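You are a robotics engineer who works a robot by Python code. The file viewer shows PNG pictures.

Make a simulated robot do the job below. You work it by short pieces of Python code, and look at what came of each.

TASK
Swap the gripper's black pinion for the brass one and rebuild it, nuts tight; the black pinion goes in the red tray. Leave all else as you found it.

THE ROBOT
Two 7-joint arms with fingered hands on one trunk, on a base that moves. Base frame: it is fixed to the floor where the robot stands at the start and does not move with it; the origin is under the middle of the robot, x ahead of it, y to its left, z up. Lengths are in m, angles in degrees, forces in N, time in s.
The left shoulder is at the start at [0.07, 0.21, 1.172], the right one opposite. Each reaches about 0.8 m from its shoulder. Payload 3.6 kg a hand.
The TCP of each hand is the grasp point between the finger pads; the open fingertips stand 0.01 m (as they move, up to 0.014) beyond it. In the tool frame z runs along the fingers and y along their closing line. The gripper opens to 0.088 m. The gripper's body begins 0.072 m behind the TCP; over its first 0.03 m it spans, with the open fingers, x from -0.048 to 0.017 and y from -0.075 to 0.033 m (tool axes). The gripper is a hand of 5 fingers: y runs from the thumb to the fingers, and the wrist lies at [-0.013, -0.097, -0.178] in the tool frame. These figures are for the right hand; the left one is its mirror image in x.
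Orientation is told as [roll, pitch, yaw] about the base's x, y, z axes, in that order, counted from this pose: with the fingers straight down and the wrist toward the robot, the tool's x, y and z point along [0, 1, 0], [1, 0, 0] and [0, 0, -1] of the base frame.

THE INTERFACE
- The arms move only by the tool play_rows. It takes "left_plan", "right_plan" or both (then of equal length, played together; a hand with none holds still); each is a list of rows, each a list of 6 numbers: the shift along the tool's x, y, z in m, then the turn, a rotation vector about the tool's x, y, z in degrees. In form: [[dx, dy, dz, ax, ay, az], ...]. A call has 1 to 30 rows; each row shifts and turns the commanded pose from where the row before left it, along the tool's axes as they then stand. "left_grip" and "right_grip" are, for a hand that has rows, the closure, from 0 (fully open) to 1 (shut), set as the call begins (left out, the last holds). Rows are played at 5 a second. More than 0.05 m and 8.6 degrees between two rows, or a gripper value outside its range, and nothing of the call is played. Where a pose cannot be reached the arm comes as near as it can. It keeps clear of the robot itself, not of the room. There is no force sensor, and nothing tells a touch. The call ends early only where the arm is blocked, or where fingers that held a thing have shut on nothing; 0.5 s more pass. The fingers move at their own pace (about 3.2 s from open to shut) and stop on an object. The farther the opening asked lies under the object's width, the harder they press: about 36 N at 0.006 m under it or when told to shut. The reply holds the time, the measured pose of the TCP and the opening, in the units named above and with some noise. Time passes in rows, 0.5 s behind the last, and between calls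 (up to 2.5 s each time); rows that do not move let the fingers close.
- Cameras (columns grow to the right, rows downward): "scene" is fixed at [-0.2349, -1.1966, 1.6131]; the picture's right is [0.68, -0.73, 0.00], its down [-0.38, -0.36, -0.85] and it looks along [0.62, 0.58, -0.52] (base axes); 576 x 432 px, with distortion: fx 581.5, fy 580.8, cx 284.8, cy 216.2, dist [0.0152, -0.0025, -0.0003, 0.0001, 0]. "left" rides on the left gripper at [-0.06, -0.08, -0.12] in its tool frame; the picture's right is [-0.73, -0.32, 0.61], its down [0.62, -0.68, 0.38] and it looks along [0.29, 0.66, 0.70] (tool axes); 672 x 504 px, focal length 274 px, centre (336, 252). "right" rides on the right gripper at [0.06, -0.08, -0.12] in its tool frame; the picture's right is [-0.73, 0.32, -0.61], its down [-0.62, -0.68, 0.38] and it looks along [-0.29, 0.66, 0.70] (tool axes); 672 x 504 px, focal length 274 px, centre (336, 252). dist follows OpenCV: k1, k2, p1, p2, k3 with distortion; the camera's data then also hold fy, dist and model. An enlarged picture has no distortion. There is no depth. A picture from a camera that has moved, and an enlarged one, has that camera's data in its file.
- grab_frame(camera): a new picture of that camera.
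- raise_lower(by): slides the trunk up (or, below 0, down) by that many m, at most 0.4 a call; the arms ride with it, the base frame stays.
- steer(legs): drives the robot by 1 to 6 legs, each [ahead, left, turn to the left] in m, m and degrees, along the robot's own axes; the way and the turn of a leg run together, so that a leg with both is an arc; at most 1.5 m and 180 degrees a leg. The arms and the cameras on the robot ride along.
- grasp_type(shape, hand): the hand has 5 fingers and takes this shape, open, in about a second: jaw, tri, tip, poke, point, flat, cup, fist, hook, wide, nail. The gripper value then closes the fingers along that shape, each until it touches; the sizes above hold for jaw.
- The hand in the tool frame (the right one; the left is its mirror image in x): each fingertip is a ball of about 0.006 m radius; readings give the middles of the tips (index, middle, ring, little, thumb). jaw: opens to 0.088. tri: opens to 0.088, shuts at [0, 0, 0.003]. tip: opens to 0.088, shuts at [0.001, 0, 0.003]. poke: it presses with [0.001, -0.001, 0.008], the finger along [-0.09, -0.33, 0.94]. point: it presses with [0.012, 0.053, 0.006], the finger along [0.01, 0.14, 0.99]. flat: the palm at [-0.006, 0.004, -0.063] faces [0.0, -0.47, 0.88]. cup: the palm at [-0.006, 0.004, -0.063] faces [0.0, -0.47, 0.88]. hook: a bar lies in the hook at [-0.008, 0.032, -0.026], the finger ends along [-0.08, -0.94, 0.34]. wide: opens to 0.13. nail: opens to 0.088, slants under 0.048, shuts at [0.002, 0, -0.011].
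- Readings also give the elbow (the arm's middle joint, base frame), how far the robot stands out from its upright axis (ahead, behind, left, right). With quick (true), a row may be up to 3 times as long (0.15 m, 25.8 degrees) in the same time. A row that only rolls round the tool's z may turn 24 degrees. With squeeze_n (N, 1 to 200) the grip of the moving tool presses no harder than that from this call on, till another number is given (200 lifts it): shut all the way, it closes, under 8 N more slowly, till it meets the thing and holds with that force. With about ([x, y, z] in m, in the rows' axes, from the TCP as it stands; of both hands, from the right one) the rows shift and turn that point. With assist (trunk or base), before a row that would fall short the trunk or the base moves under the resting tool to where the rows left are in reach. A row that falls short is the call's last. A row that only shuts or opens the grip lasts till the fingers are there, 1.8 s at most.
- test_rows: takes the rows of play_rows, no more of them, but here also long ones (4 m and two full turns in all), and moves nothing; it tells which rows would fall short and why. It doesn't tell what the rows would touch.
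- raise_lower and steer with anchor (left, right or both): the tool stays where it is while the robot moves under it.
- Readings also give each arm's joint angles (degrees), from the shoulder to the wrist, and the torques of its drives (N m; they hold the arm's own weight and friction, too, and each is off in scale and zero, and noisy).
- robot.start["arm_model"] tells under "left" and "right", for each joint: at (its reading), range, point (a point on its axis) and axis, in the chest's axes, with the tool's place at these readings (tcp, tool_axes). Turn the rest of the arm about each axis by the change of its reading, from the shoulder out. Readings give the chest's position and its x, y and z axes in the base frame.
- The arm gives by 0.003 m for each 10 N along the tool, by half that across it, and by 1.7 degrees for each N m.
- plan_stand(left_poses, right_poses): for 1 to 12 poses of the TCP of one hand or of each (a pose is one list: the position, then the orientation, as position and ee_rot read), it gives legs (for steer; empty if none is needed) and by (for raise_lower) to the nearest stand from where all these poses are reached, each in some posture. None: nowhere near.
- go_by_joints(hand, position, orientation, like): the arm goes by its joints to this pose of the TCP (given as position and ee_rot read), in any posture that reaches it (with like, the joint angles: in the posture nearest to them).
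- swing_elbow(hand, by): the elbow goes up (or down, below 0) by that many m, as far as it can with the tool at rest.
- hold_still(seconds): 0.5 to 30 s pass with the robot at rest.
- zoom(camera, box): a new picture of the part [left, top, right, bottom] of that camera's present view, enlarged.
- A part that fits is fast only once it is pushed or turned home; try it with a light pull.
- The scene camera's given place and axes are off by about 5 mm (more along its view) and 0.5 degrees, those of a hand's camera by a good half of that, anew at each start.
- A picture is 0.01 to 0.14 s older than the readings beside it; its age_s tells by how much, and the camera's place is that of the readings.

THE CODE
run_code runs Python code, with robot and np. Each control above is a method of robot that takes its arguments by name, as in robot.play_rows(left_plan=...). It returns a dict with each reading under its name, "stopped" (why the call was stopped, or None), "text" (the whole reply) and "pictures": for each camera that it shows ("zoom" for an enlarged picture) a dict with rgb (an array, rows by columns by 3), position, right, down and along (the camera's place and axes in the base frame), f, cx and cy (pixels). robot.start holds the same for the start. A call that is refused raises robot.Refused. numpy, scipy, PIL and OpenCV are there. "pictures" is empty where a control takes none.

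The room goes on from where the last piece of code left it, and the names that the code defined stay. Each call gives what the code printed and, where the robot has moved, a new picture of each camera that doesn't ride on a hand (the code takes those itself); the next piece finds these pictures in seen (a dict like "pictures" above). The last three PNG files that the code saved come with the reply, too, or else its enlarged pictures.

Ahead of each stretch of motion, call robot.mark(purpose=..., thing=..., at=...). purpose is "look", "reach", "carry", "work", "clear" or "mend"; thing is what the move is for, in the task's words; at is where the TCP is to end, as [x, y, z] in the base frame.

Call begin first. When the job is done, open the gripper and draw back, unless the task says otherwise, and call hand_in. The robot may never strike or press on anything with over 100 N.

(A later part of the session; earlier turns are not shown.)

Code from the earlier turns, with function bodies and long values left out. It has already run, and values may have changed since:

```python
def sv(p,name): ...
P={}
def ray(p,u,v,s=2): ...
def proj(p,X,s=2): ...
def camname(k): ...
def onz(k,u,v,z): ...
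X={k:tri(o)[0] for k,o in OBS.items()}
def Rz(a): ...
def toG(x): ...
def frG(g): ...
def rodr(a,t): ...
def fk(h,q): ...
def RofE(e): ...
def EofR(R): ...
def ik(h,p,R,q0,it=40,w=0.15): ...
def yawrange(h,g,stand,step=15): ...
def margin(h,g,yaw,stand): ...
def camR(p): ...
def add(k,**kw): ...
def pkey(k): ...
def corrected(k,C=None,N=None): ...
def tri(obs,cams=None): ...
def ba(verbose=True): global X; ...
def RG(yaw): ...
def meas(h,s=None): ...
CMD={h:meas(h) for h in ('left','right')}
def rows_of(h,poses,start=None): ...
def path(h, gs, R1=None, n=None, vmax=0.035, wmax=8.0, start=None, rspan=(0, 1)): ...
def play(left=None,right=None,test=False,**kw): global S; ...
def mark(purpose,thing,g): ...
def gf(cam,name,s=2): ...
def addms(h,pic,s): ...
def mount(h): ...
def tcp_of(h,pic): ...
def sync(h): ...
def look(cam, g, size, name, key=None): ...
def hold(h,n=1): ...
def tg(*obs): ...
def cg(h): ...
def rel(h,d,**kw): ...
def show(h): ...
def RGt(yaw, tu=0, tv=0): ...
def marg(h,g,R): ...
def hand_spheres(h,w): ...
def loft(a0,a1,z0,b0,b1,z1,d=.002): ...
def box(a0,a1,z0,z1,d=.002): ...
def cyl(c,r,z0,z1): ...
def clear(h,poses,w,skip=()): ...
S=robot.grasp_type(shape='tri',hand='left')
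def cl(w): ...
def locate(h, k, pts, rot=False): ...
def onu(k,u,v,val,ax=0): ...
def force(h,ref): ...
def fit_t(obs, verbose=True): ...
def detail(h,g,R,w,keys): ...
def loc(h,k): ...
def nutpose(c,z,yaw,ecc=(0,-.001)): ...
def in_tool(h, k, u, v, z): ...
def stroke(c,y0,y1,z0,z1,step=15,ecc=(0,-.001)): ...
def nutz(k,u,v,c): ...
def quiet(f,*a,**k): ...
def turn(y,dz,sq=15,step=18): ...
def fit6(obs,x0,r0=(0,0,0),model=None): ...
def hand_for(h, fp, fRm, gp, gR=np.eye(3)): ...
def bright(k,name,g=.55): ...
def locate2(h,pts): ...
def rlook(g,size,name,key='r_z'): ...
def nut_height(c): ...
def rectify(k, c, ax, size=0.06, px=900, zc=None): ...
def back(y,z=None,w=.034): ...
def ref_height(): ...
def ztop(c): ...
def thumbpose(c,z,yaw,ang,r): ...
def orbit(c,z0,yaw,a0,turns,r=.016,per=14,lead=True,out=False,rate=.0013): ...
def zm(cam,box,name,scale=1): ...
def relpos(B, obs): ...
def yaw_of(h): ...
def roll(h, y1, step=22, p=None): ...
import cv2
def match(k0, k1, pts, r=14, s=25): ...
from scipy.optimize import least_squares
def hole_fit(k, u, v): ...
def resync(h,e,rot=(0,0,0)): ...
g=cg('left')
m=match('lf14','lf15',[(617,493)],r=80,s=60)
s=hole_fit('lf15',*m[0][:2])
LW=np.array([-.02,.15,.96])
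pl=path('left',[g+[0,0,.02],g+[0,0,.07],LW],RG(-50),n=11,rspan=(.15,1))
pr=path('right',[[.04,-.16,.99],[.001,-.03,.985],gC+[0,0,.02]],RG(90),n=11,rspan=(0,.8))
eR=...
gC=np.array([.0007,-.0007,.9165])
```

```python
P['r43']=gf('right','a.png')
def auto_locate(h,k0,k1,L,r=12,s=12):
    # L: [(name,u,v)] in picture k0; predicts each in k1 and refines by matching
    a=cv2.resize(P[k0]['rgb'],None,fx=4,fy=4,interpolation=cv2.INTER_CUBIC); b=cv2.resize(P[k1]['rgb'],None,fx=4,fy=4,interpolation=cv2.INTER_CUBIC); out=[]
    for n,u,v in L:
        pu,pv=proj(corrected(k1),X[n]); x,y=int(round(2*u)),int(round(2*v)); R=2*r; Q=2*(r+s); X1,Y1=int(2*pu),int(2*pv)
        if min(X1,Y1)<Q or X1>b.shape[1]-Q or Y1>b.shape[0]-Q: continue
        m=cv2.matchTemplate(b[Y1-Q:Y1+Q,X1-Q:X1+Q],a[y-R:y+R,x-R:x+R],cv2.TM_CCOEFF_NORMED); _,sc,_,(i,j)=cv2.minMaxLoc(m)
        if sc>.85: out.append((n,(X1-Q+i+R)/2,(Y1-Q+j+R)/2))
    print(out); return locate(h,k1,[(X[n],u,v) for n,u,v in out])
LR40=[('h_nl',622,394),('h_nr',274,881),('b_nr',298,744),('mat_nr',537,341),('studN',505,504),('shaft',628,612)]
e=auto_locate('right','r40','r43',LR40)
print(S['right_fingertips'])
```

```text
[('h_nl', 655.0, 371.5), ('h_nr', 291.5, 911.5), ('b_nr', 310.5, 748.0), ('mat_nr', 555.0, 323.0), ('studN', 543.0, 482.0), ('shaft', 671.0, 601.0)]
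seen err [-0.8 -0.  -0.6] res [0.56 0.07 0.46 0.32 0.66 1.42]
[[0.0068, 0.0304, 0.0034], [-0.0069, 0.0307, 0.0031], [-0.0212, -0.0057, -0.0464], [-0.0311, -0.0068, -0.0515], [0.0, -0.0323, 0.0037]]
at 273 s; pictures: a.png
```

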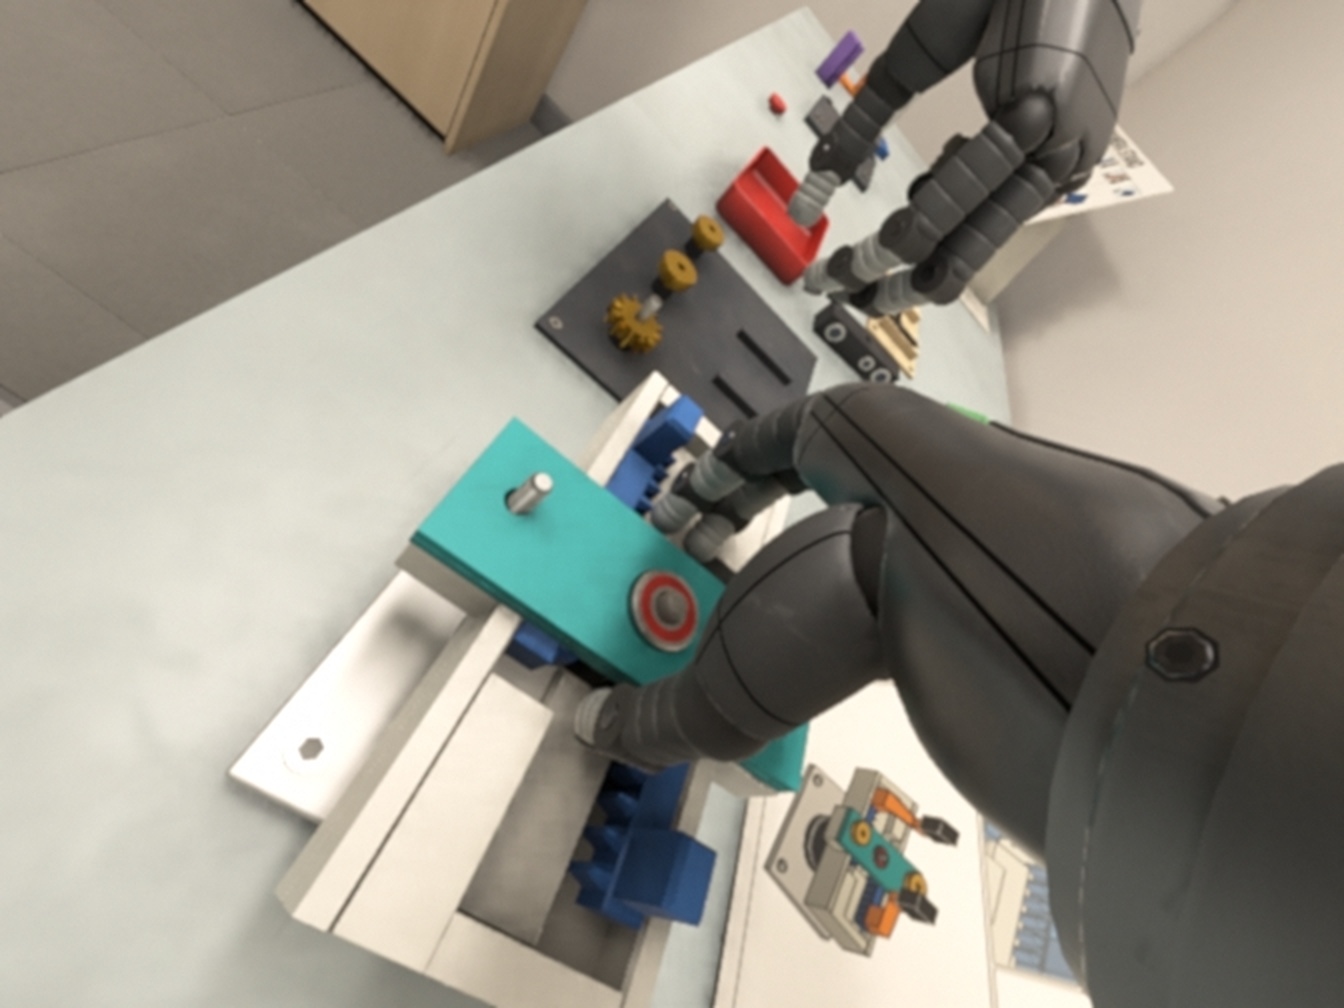

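```python
resync('right',[-.0008,0,-.0006])
play(right=[(frG([.0005,-.0006,.9162]),CMD['right'][1])]*6,right_grip=1.0,squeeze_n=7)
print(S['right_fingertips']); TQC=np.array(S['right_joint torques'])
P['rc0']=zm('right',[190,195,430,375],'a.png',2); look('scene',np.array([0,0,.915]),.15,'c.png','sc0'); COVER_CMD=cg('right').copy(); P['r44']=gf('right','/tmp/x.png')
```

```text
right cmd [  0.5  -0.6 916.2] [ 0.  0. 90.] err tcp [-1.1  1.8 -1.4] cam [ 0.   1.8 -1.9] rot [-0.2  0.1  0.2] w 0.0372 
   q [67, 18, -73, 88, 84, -65, -28] tq [14.57, -0.64, 5.43, 1.51, 0.35, 0.3, -0.04] t 275.0 None [150.0, -50.0]
[[0.0071, 0.0236, 0.0037], [-0.0074, 0.0238, 0.0031], [-0.0208, -0.0047, -0.0537], [-0.0309, -0.0053, -0.0589], [0.0007, -0.0267, 0.0028]]
at 275 s; pictures: scene, a.png, c.png, x.png
```

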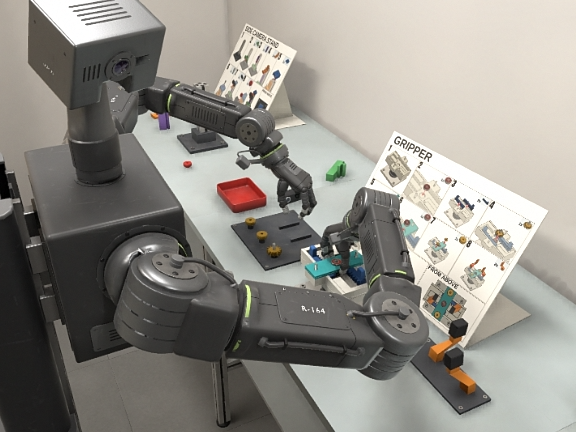

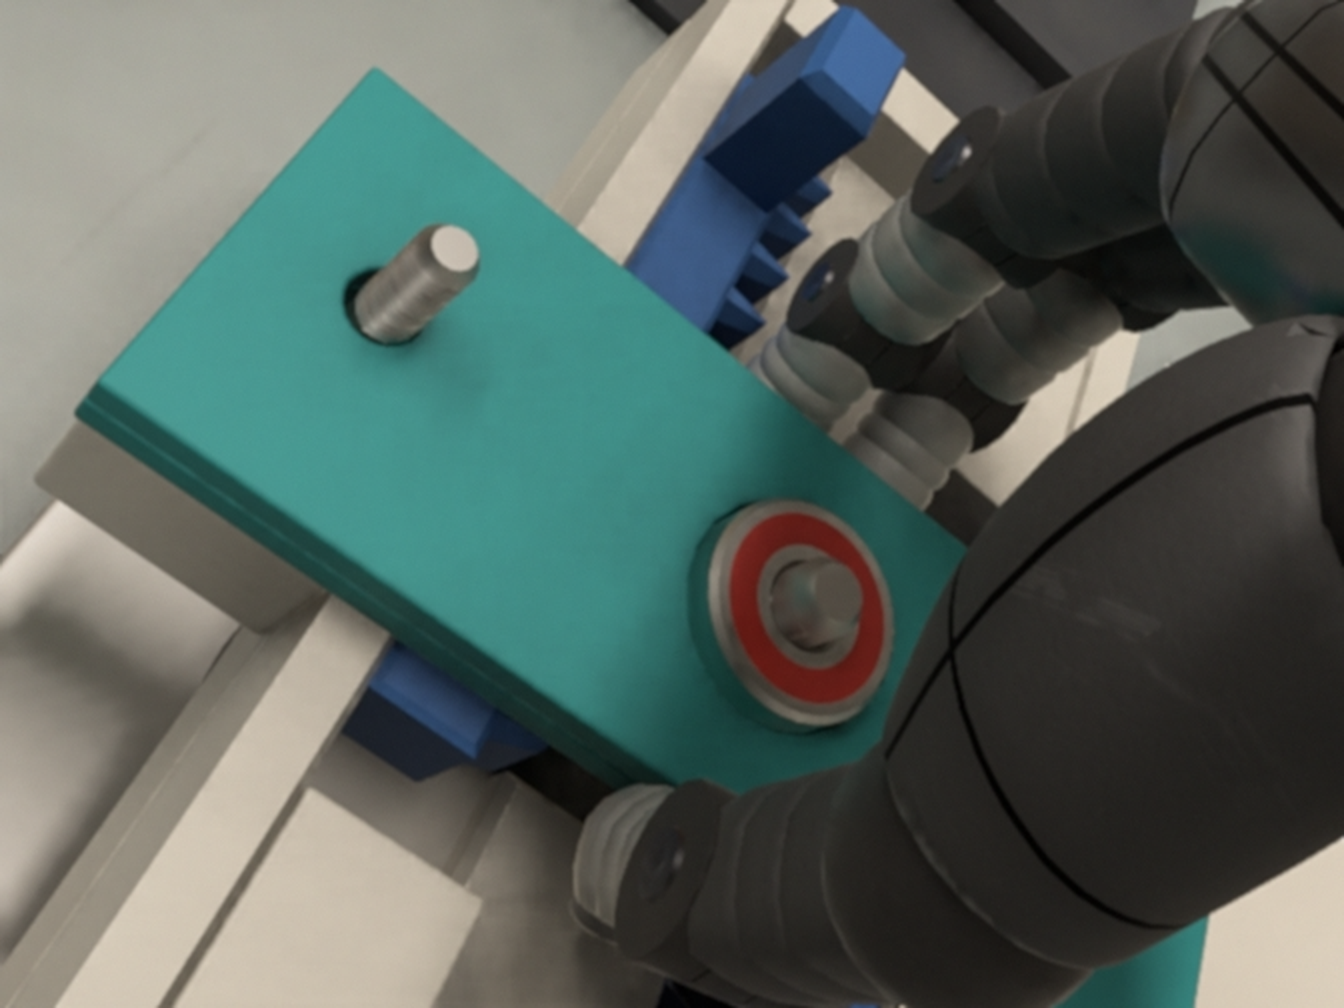

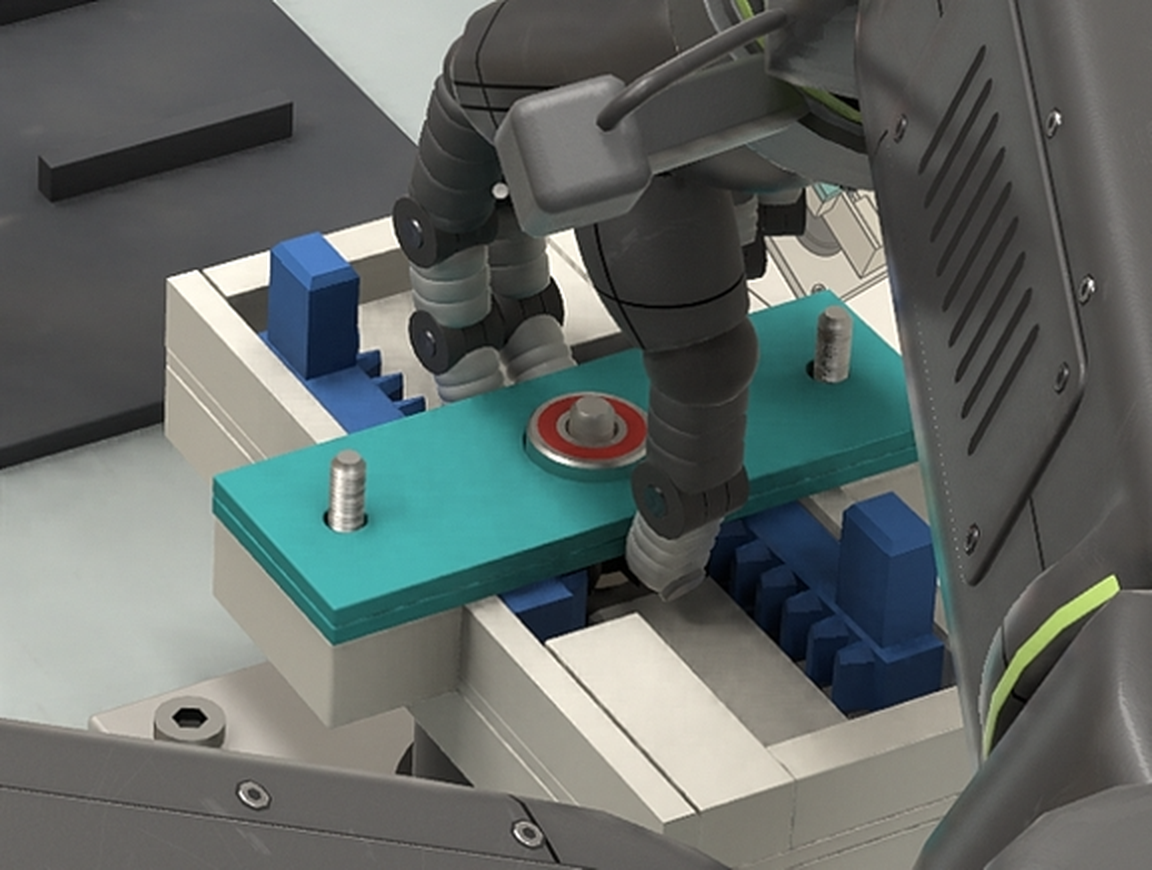

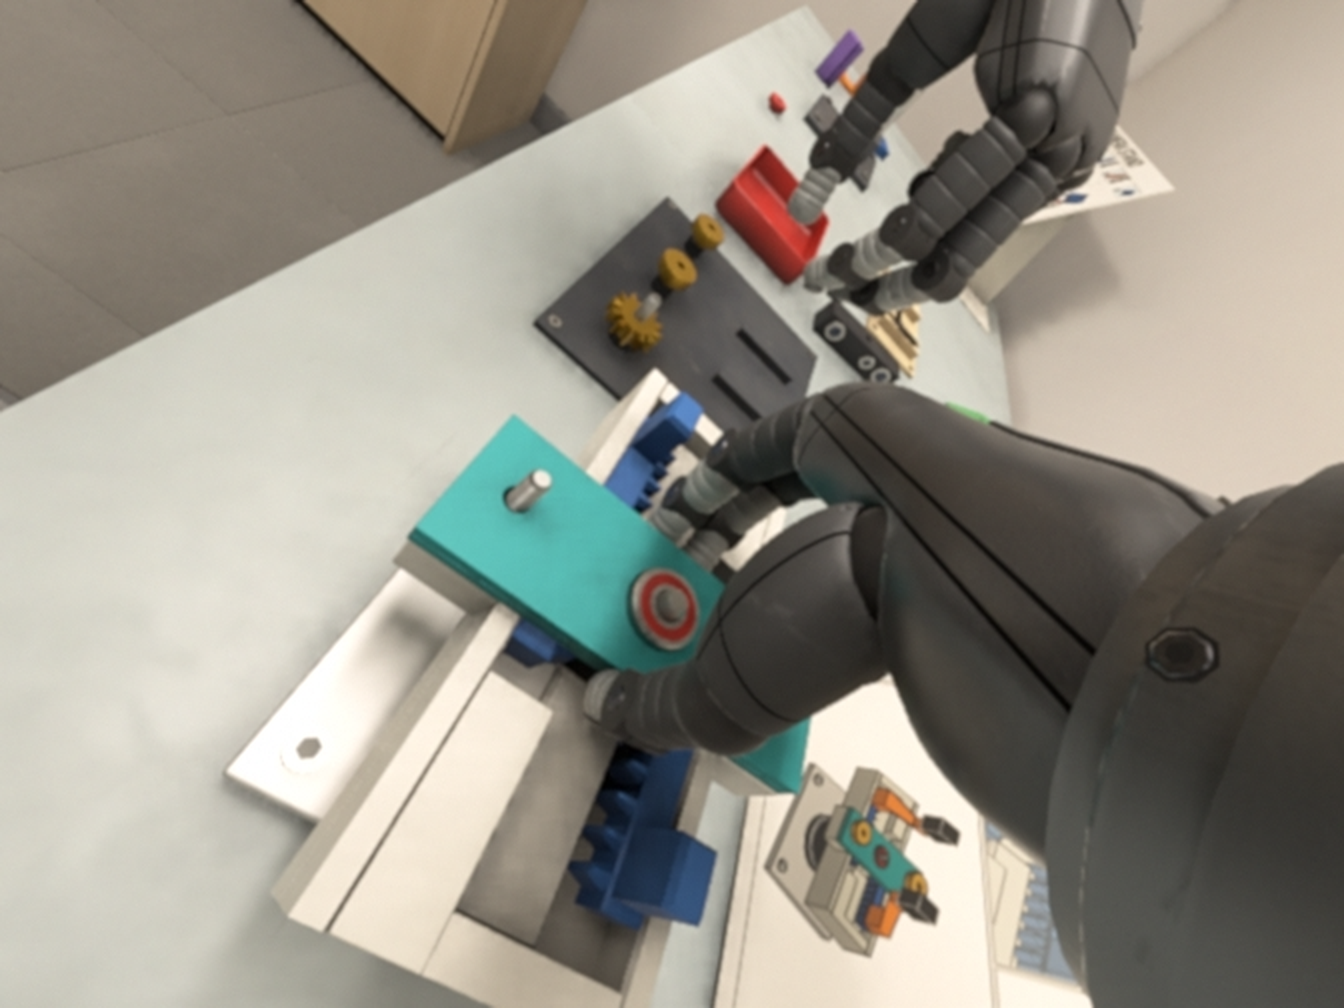

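```python
CW=np.array([.0,-.16,.955])
mark('carry','cover',CW)
g=cg('right')
play(right=[(frG(g+np.array([0,0,d])),CMD['right'][1]) for d in (.001,.003,.0055,.008)])
P['rc1']=zm('right',[190,195,430,375],'a.png',2); look('scene',np.array([0,0,.915]),.15,'c.png','sc1')
```

```text
right cmd [  0.5  -0.6 924.2] [ 0.  0. 90.] err tcp [ 1.1  0.3 -1.4] cam [ 0.   0.8 -2. ] rot [-0.3  0.1  0.2] w 0.036 
   q [68, 18, -72, 88, 85, -66, -28] tq [15.12, -0.95, 5.66, 1.29, 0.34, 0.31, -0.04] t 276.3 None [150.0, -50.0]
at 276 s; pictures: scene, a.png, c.png
```

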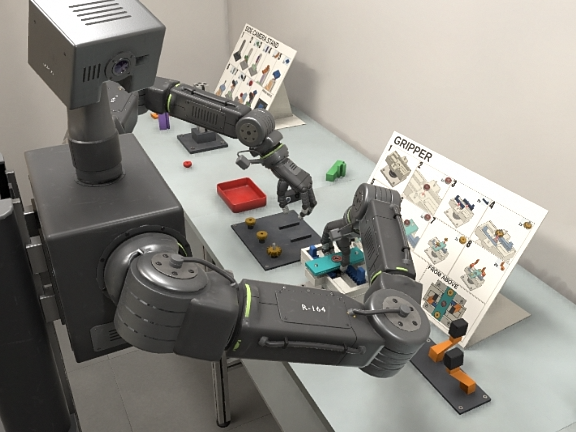

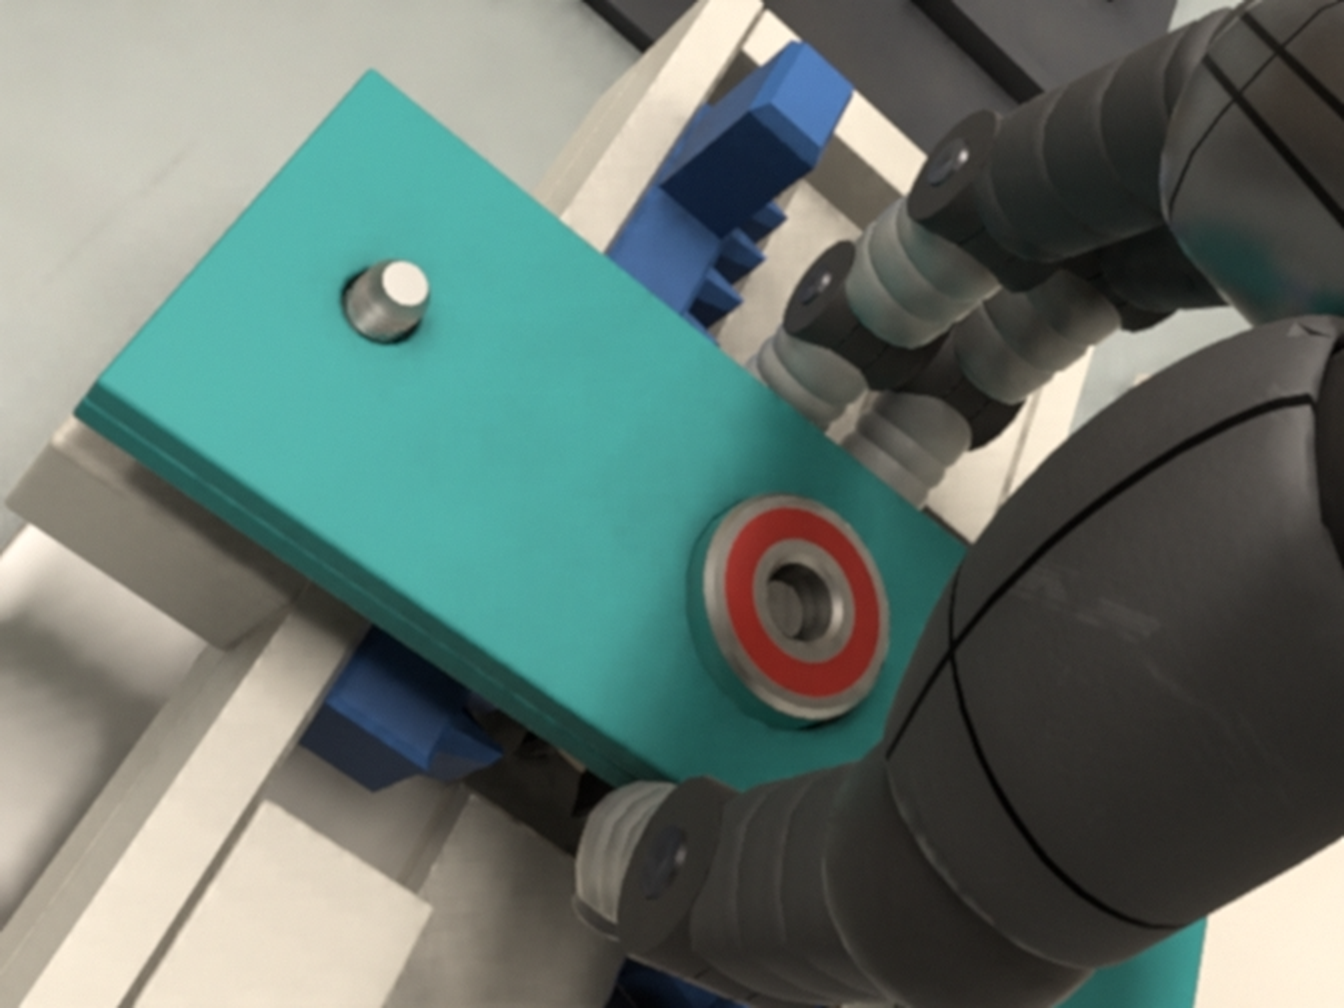

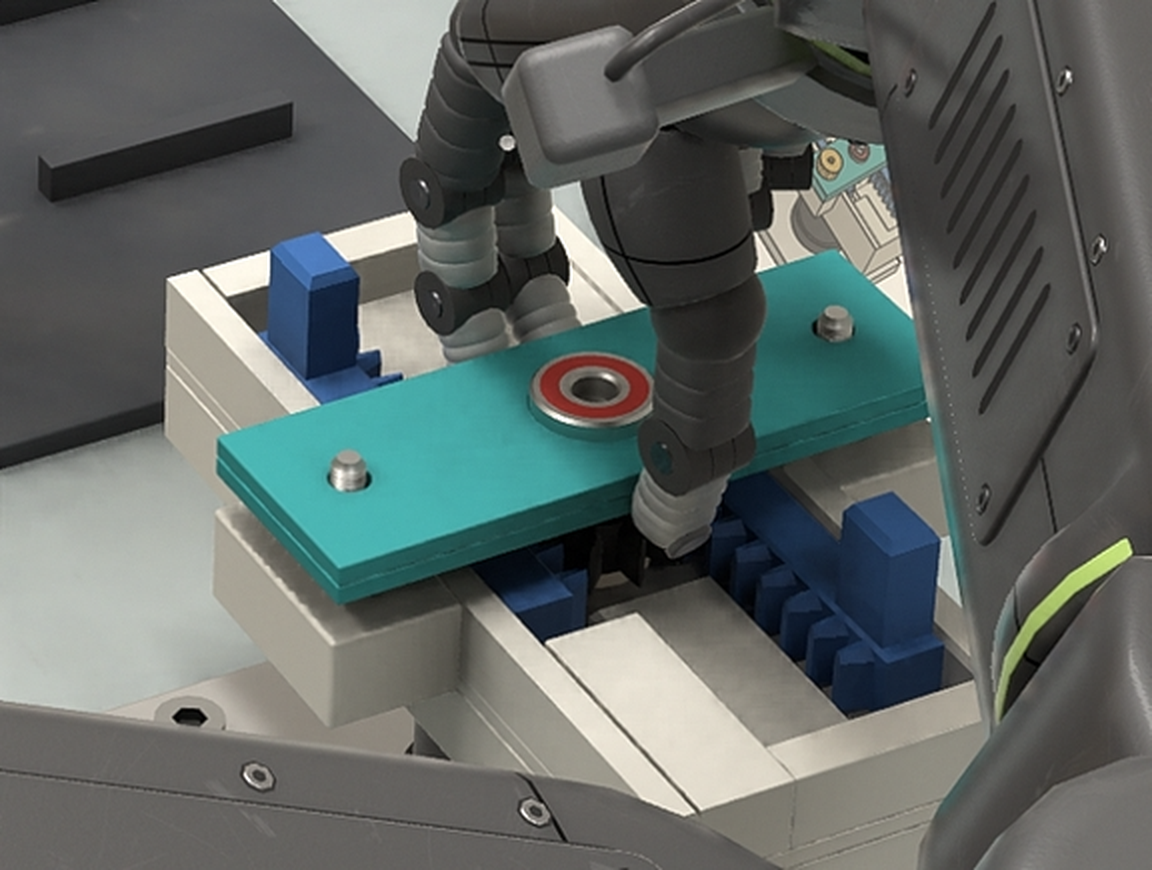

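```python
CW=np.array([.025,-.18,.957]); g=cg('right'); Rr=CMD['right'][1]
pr=[(frG(g+np.array([0,0,d])),Rr) for d in (.003,.007,.012,.018)]
pr+=path('right',[g+[0,0,.034],[.005,-.05,.958],CW],start=pr[-1],n=11)
pl=hold('left',6)+path('left',[[0,.01,.962],[0,-.0015,.944]],n=10)
play(left=pl,right=pr)
P['l44']=gf('left','a.png'); P['r45']=gf('right','b.png'); look('scene',np.array([0,0,.915]),.15,'c.png','sc2')
```

```text
left cmd [ -0.   -1.5 944. ] [  0.   0. -50.] err tcp [-1.6 -1.1 -0.3] cam [-1.4 -1.8  0.6] rot [ 0.1  0.  -0.1] w 0.0237 
   q [101, 43, -112, 115, 72, -40, 32] tq [15.98, -0.04, 8.35, -1.31, -0.35, 0.54, 0.26] t 280.9 None [110.0, -150.0]
right cmd [  25. -180.  957.] [ 0.  0. 90.] err tcp [-0.6  0.6 -0.7] cam [ 0.4  0.1 -1.5] rot [-0.2  0.1  0.2] w 0.0354 
   q [73, 43, -72, 93, 104, -70, -47] tq [14.51, 0.92, 5.76, 0.6, 0.41, 0.28, -0.01] t 280.9 None [180.0, -50.0]
at 281 s; pictures: scene, a.png, b.png, c.png
```

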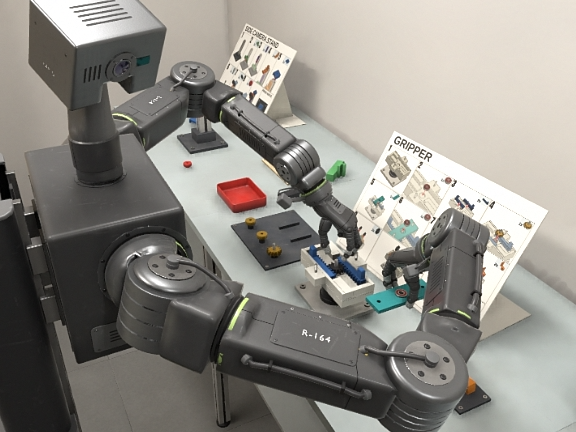

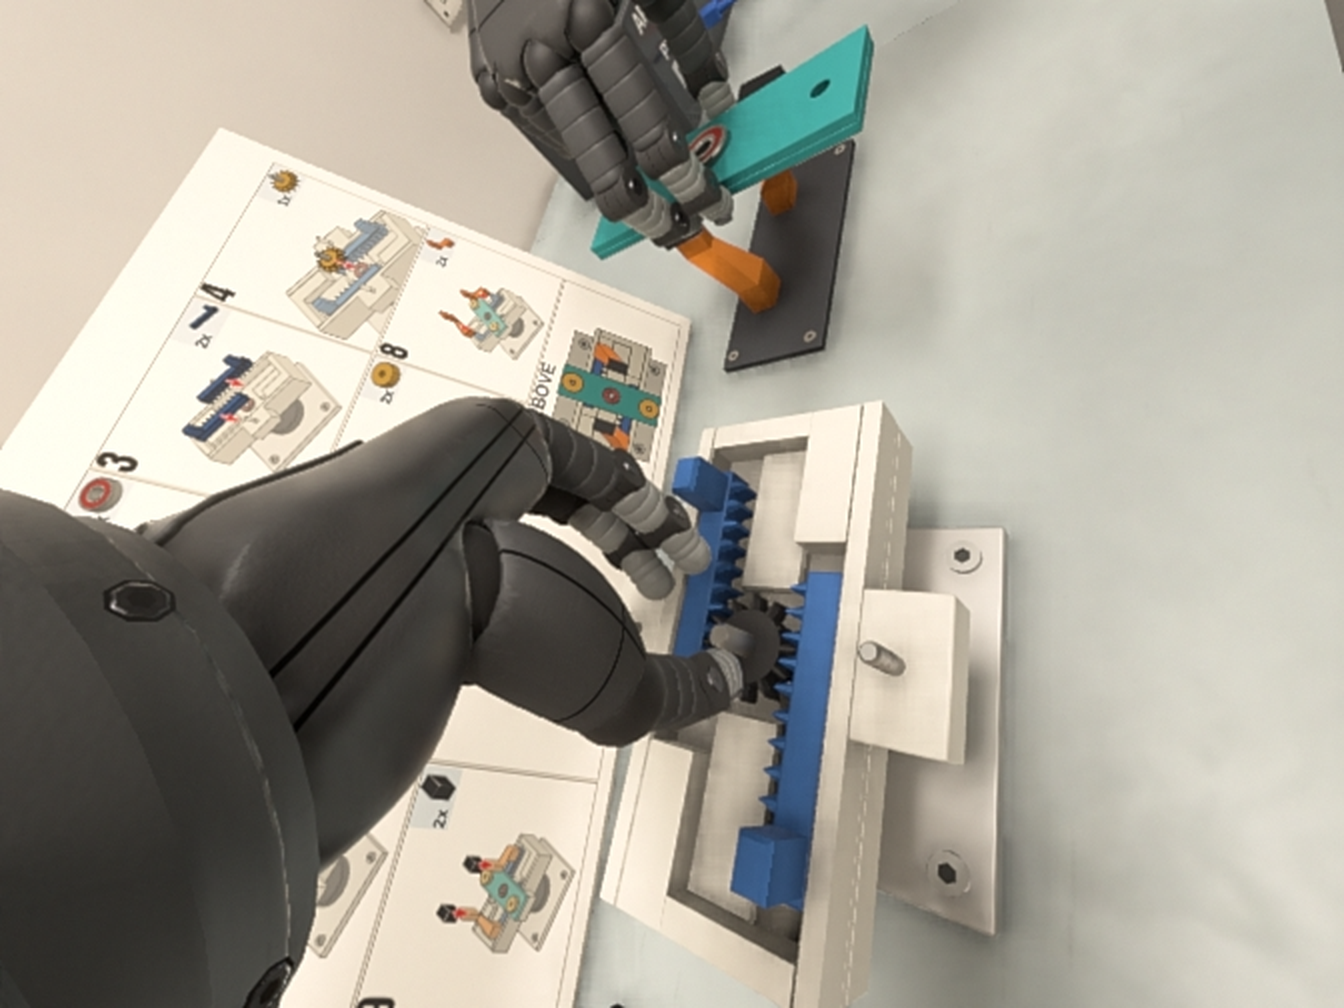

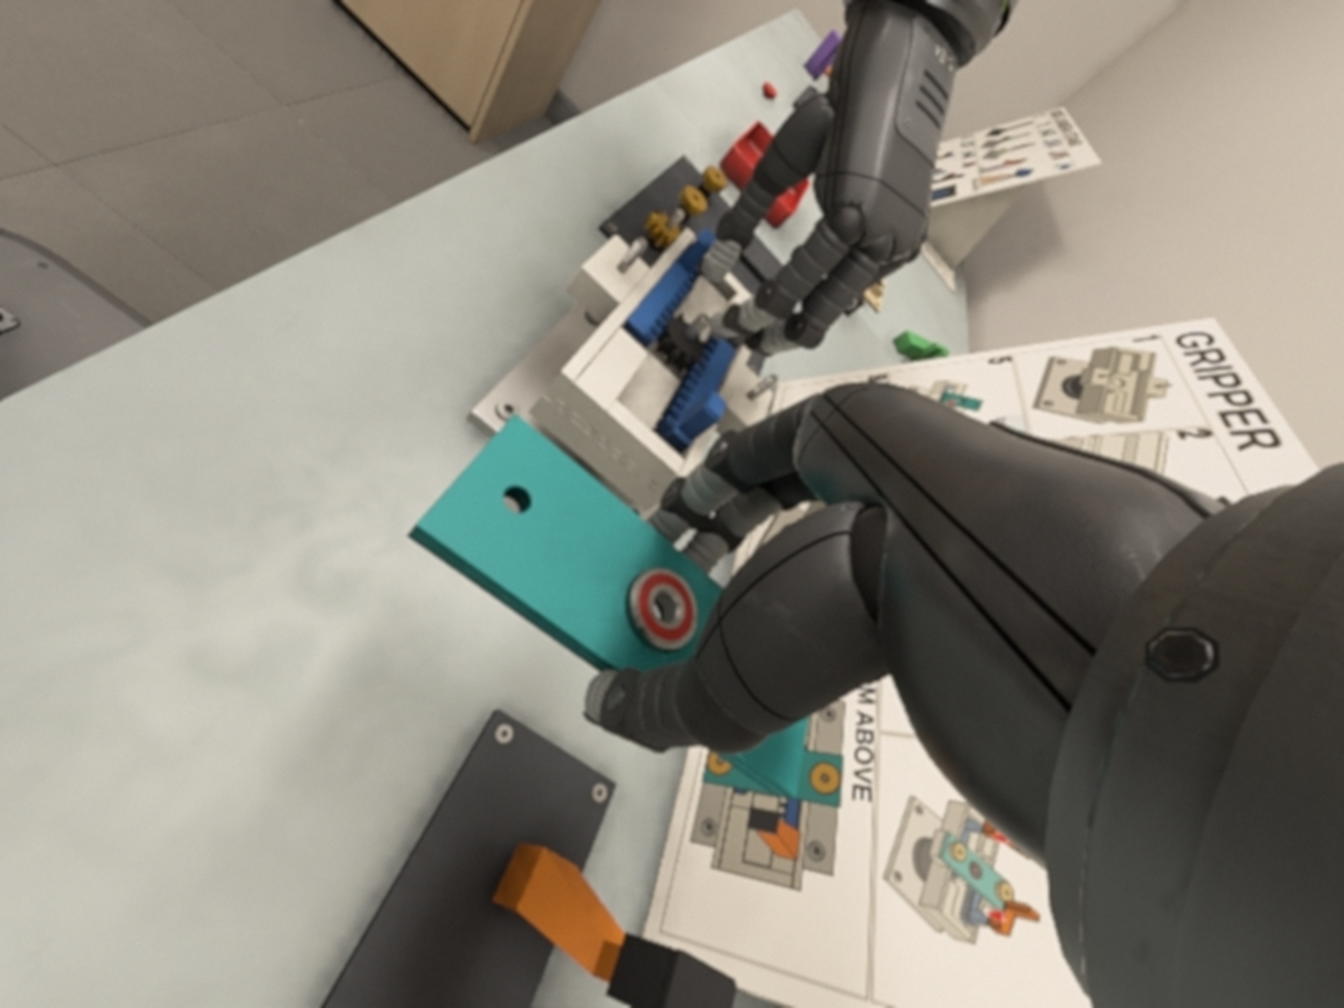

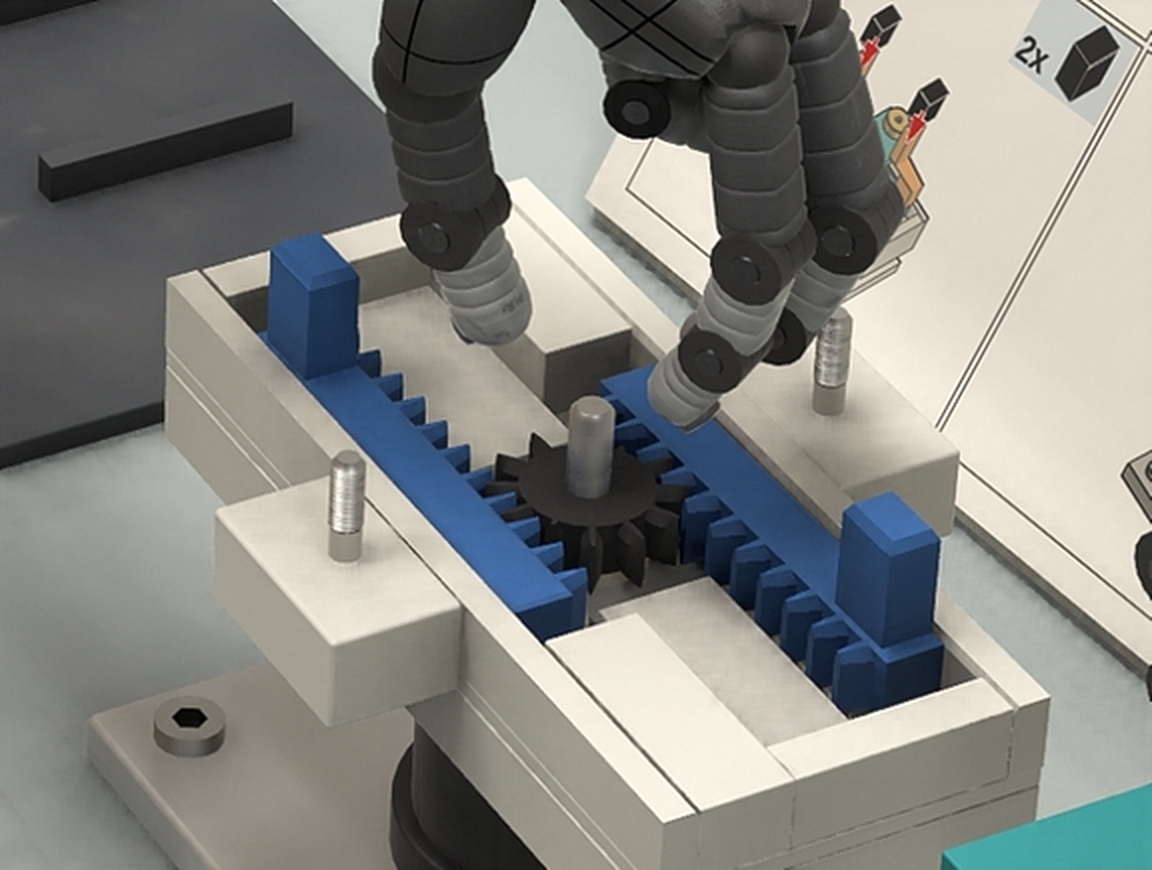

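```python
LL44=[('h_nr',882,402),('h_fl',601,899),('h_fr',703,429),('b_nl',947,873),('b_nr',962,555),('studN',867,652),('shaft',717,634),('fp_nl',810,336),('fp_fl',733,356)]
eL=locate('left','l44',[(X[n],u,v) for n,u,v in LL44])
look('left',np.array([-.003,-.0015,.908]),.07,'a.png','l45'); bright('l45','a.png')
look('right',np.array([0,-.0015,.912]),.09,'b.png','r46')
P['rc2']=zm('right',[190,195,430,375],'c.png',2)
```

```text
seen err [-0.8 -1.6  0.3] res [0.68 0.49 0.74 0.15 0.27 0.36 0.62 0.55 0.28]
at 281 s; pictures: a.png, b.png, c.png
```

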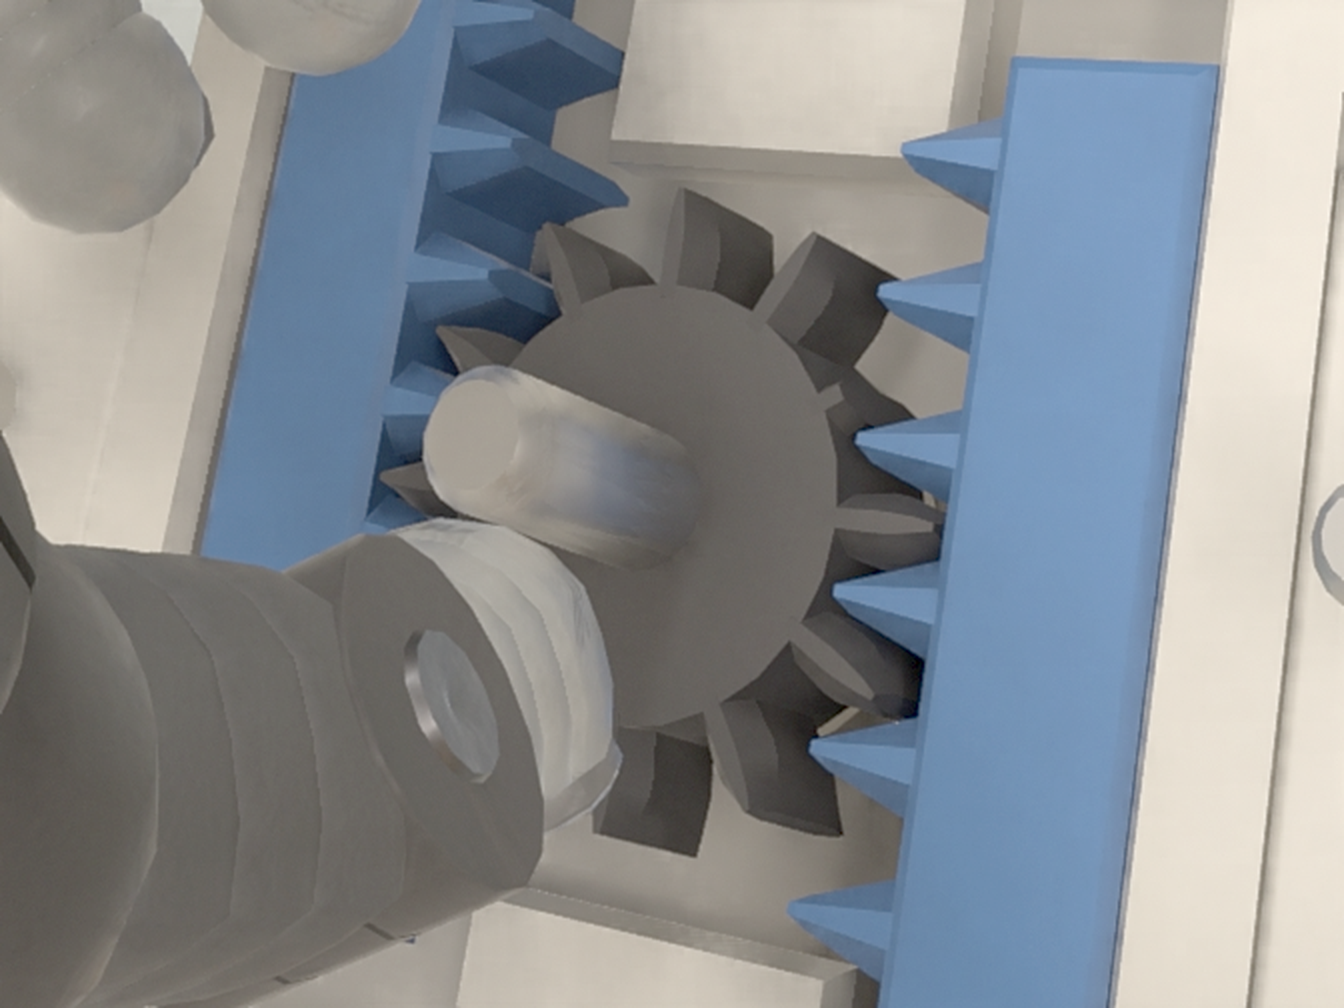

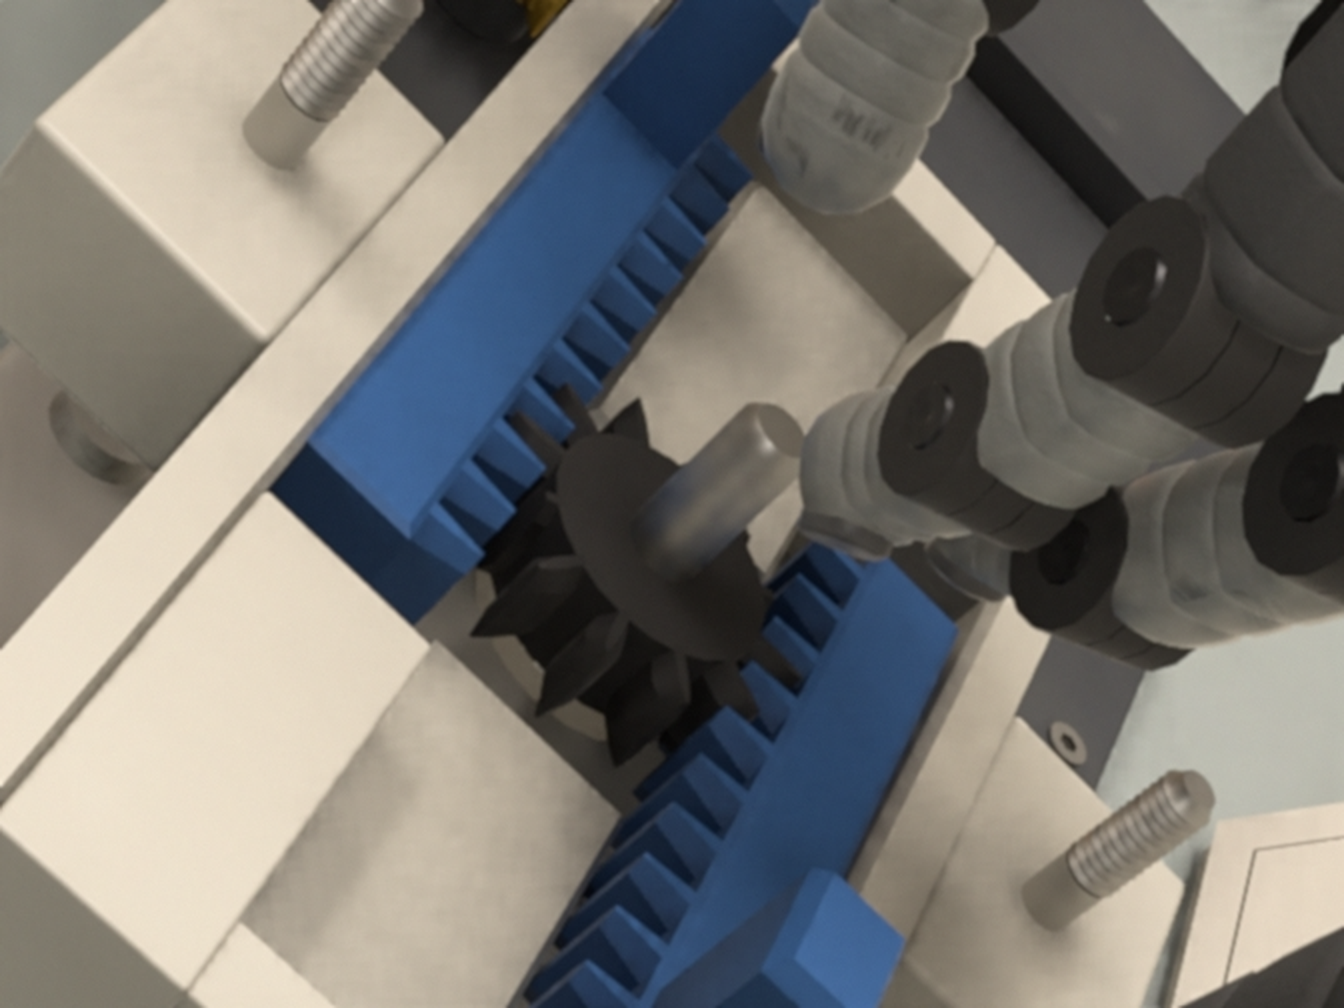

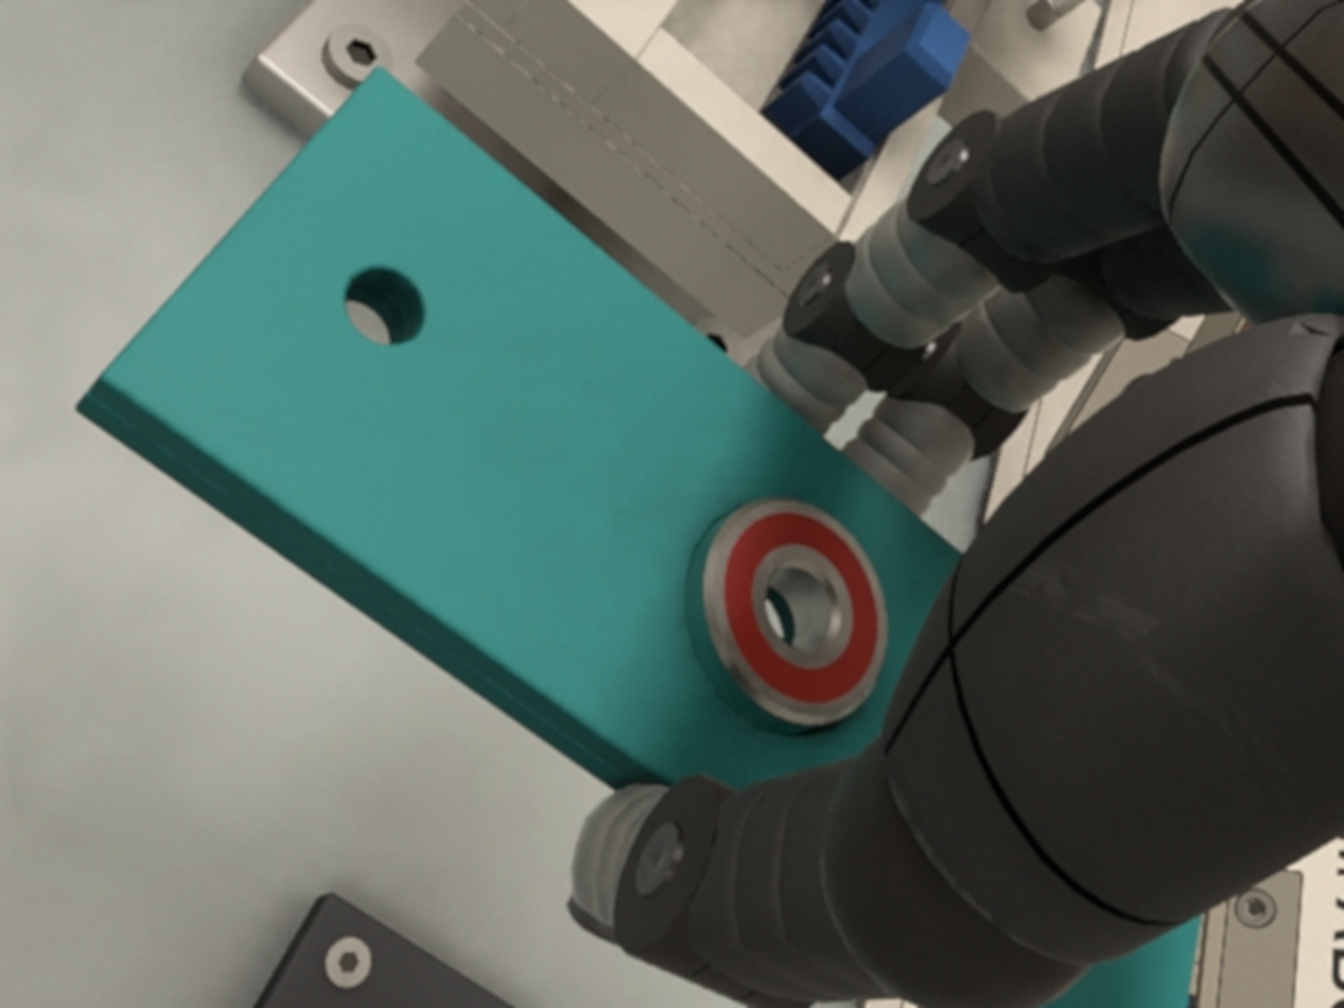

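```python
def gearfit(k,pts,z):
    q=np.array([onu(k,u,v,z,2)[:2] for u,v in pts]); s=least_squares(lambda x:(np.linalg.norm(q-x[:2],axis=1)-x[2])*1000,[*q.mean(0),.017]).x
    a=np.degrees(np.arctan2(*(q-s[:2]).T[::-1])); ph=np.degrees(np.angle(np.exp(1j*np.radians(a)*12).mean()))/12
    print('z',z,'centre',np.round(s[:2]*1000,2),'r',round(s[2]*1000,2),'phase',round(ph,1),np.round((a-ph+15)%30-15,1)); return s,ph
BP=[(684,189),(814,233),(936,516),(874,706),(748,811),(548,224),(438,327),(380,476)]
for z in (.906,.9075): gearfit('l45',BP,z)
print('shaft top',np.round(onu('l45',472,435,.9236,2)*1000,2))
print([np.round(onu('l45',u,v,.908,2)[:2]*1000,1).tolist() for u,v in ((902,149),(878,292),(856,439),(834,591),(809,747),(788,909),(533,12),(513,141),(489,272))])
BR=[(640,207),(789,264),(912,397),(968,569),(937,734),(825,836),(670,848),(518,770),(411,631),(372,470),(405,326),(502,231)]
for z in (.844,.846): gearfit('l42',BR,z)
print('shaft top',np.round(onu('l42',567,518,.8623,2)*1000,2))
print(np.round(in_tool('left','l45',472,435,.0207)*1000,1))
print(S['left_fingertips'])
```

```text
z 0.906 centre [ 0.87 -1.65] r 17.69 phase 2.4 [-0.5  0.4  2.3 -0.7  0.3 -0.7 -0.5 -0.4]
z 0.9075 centre [-0.06 -1.47] r 17.52 phase 2.4 [-0.5  0.4  2.3 -0.7  0.3 -0.7 -0.5 -0.4]
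shaft top [  0.46  -1.69 923.6 ]
[[-12.8, -21.9], [-12.7, -14.0], [-12.7, -6.2], [-12.7, 1.6], [-12.6, 9.5], [-12.8, 17.4], [12.6, -28.8], [12.3, -21.0], [12.2, -13.1]]
z 0.844 centre [-48.88 191.27] r 17.63 phase 7.0 [ 0.1  0.2 -0.1 -0.  -0.1 -0.   0.  -0.1 -0.   0.   0.1 -0. ]
z 0.846 centre [-49.44 191.1 ] r 17.48 phase 7.0 [ 0.1  0.2 -0.1 -0.  -0.1 -0.   0.  -0.1 -0.   0.   0.1 -0. ]
shaft top [-49.28 191.14 862.3 ]
[ 1.8 -0.2 20.7]
[[-0.0081, 0.0189, 0.004], [0.0064, 0.0184, 0.0031], [0.0211, -0.0046, -0.0465], [0.0301, -0.0072, -0.0524], [0.0002, -0.0195, 0.0024]]
at 281 s; pictures: none, as the robot has not moved
```

```python
resync('left',eL); SH=np.array([.0004,-.0016,.9236])
pP=nutpose(SH,.9205,-50,(-.0004,0)); gP=toG(pP[0]); mark('reach','black pinion',gP)
play(left=path('left',[gP+[0,0,.012],gP],n=5),left_grip=cl(.017))
P['lp0']=zm('left',[290,265,402,349],'a.png',2); print(S['left_fingertips'])
play(left=hold('left',6),left_grip=1.0,squeeze_n=4); print(S['left_fingertips'],S['right_width'])
P['lp1']=zm('left',[290,265,402,349],'b.png',2); look('scene',np.array([0,0,.915]),.15,'c.png','sc3')
```

```text
left cmd [  0.7  -1.3 920.5] [  0.   0. -50.] err tcp [-0.8  1.2  0.4] cam [-0.7  0.2 -0.1] rot [ 0.1  0.  -0.1] w 0.0181 
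   q [98, 43, -113, 114, 68, -38, 32] tq [15.76, -0.61, 8.01, -1.14, -0.22, 0.63, 0.21] t 282.5 None [10.0, -150.0]
[[-0.0072, 0.014, 0.0027], [0.0069, 0.0139, 0.0023], [0.0205, -0.0056, -0.0459], [0.0304, -0.0073, -0.052], [0.0001, -0.015, 0.0017]]
left cmd [  0.7  -1.3 920.5] [  0.   0. -50.] err tcp [-0.5  1.5  0.1] cam [-0.3  0.5 -0.3] rot [ 0.1  0.  -0.1] w 0.0 
   q [98, 43, -113, 114, 68, -38, 32] tq [15.93, -0.62, 8.22, -0.9, -0.24, 0.48, 0.24] t 285.2 None [10.0, -150.0]
[[-0.0076, 0.0025, 0.0033], [0.0067, 0.0022, 0.0031], [0.0206, -0.0046, -0.0519], [0.0315, -0.005, -0.0571], [-0.0002, -0.0092, 0.0028]] 0.0367
at 285 s; pictures: scene, a.png, b.png, c.png
```

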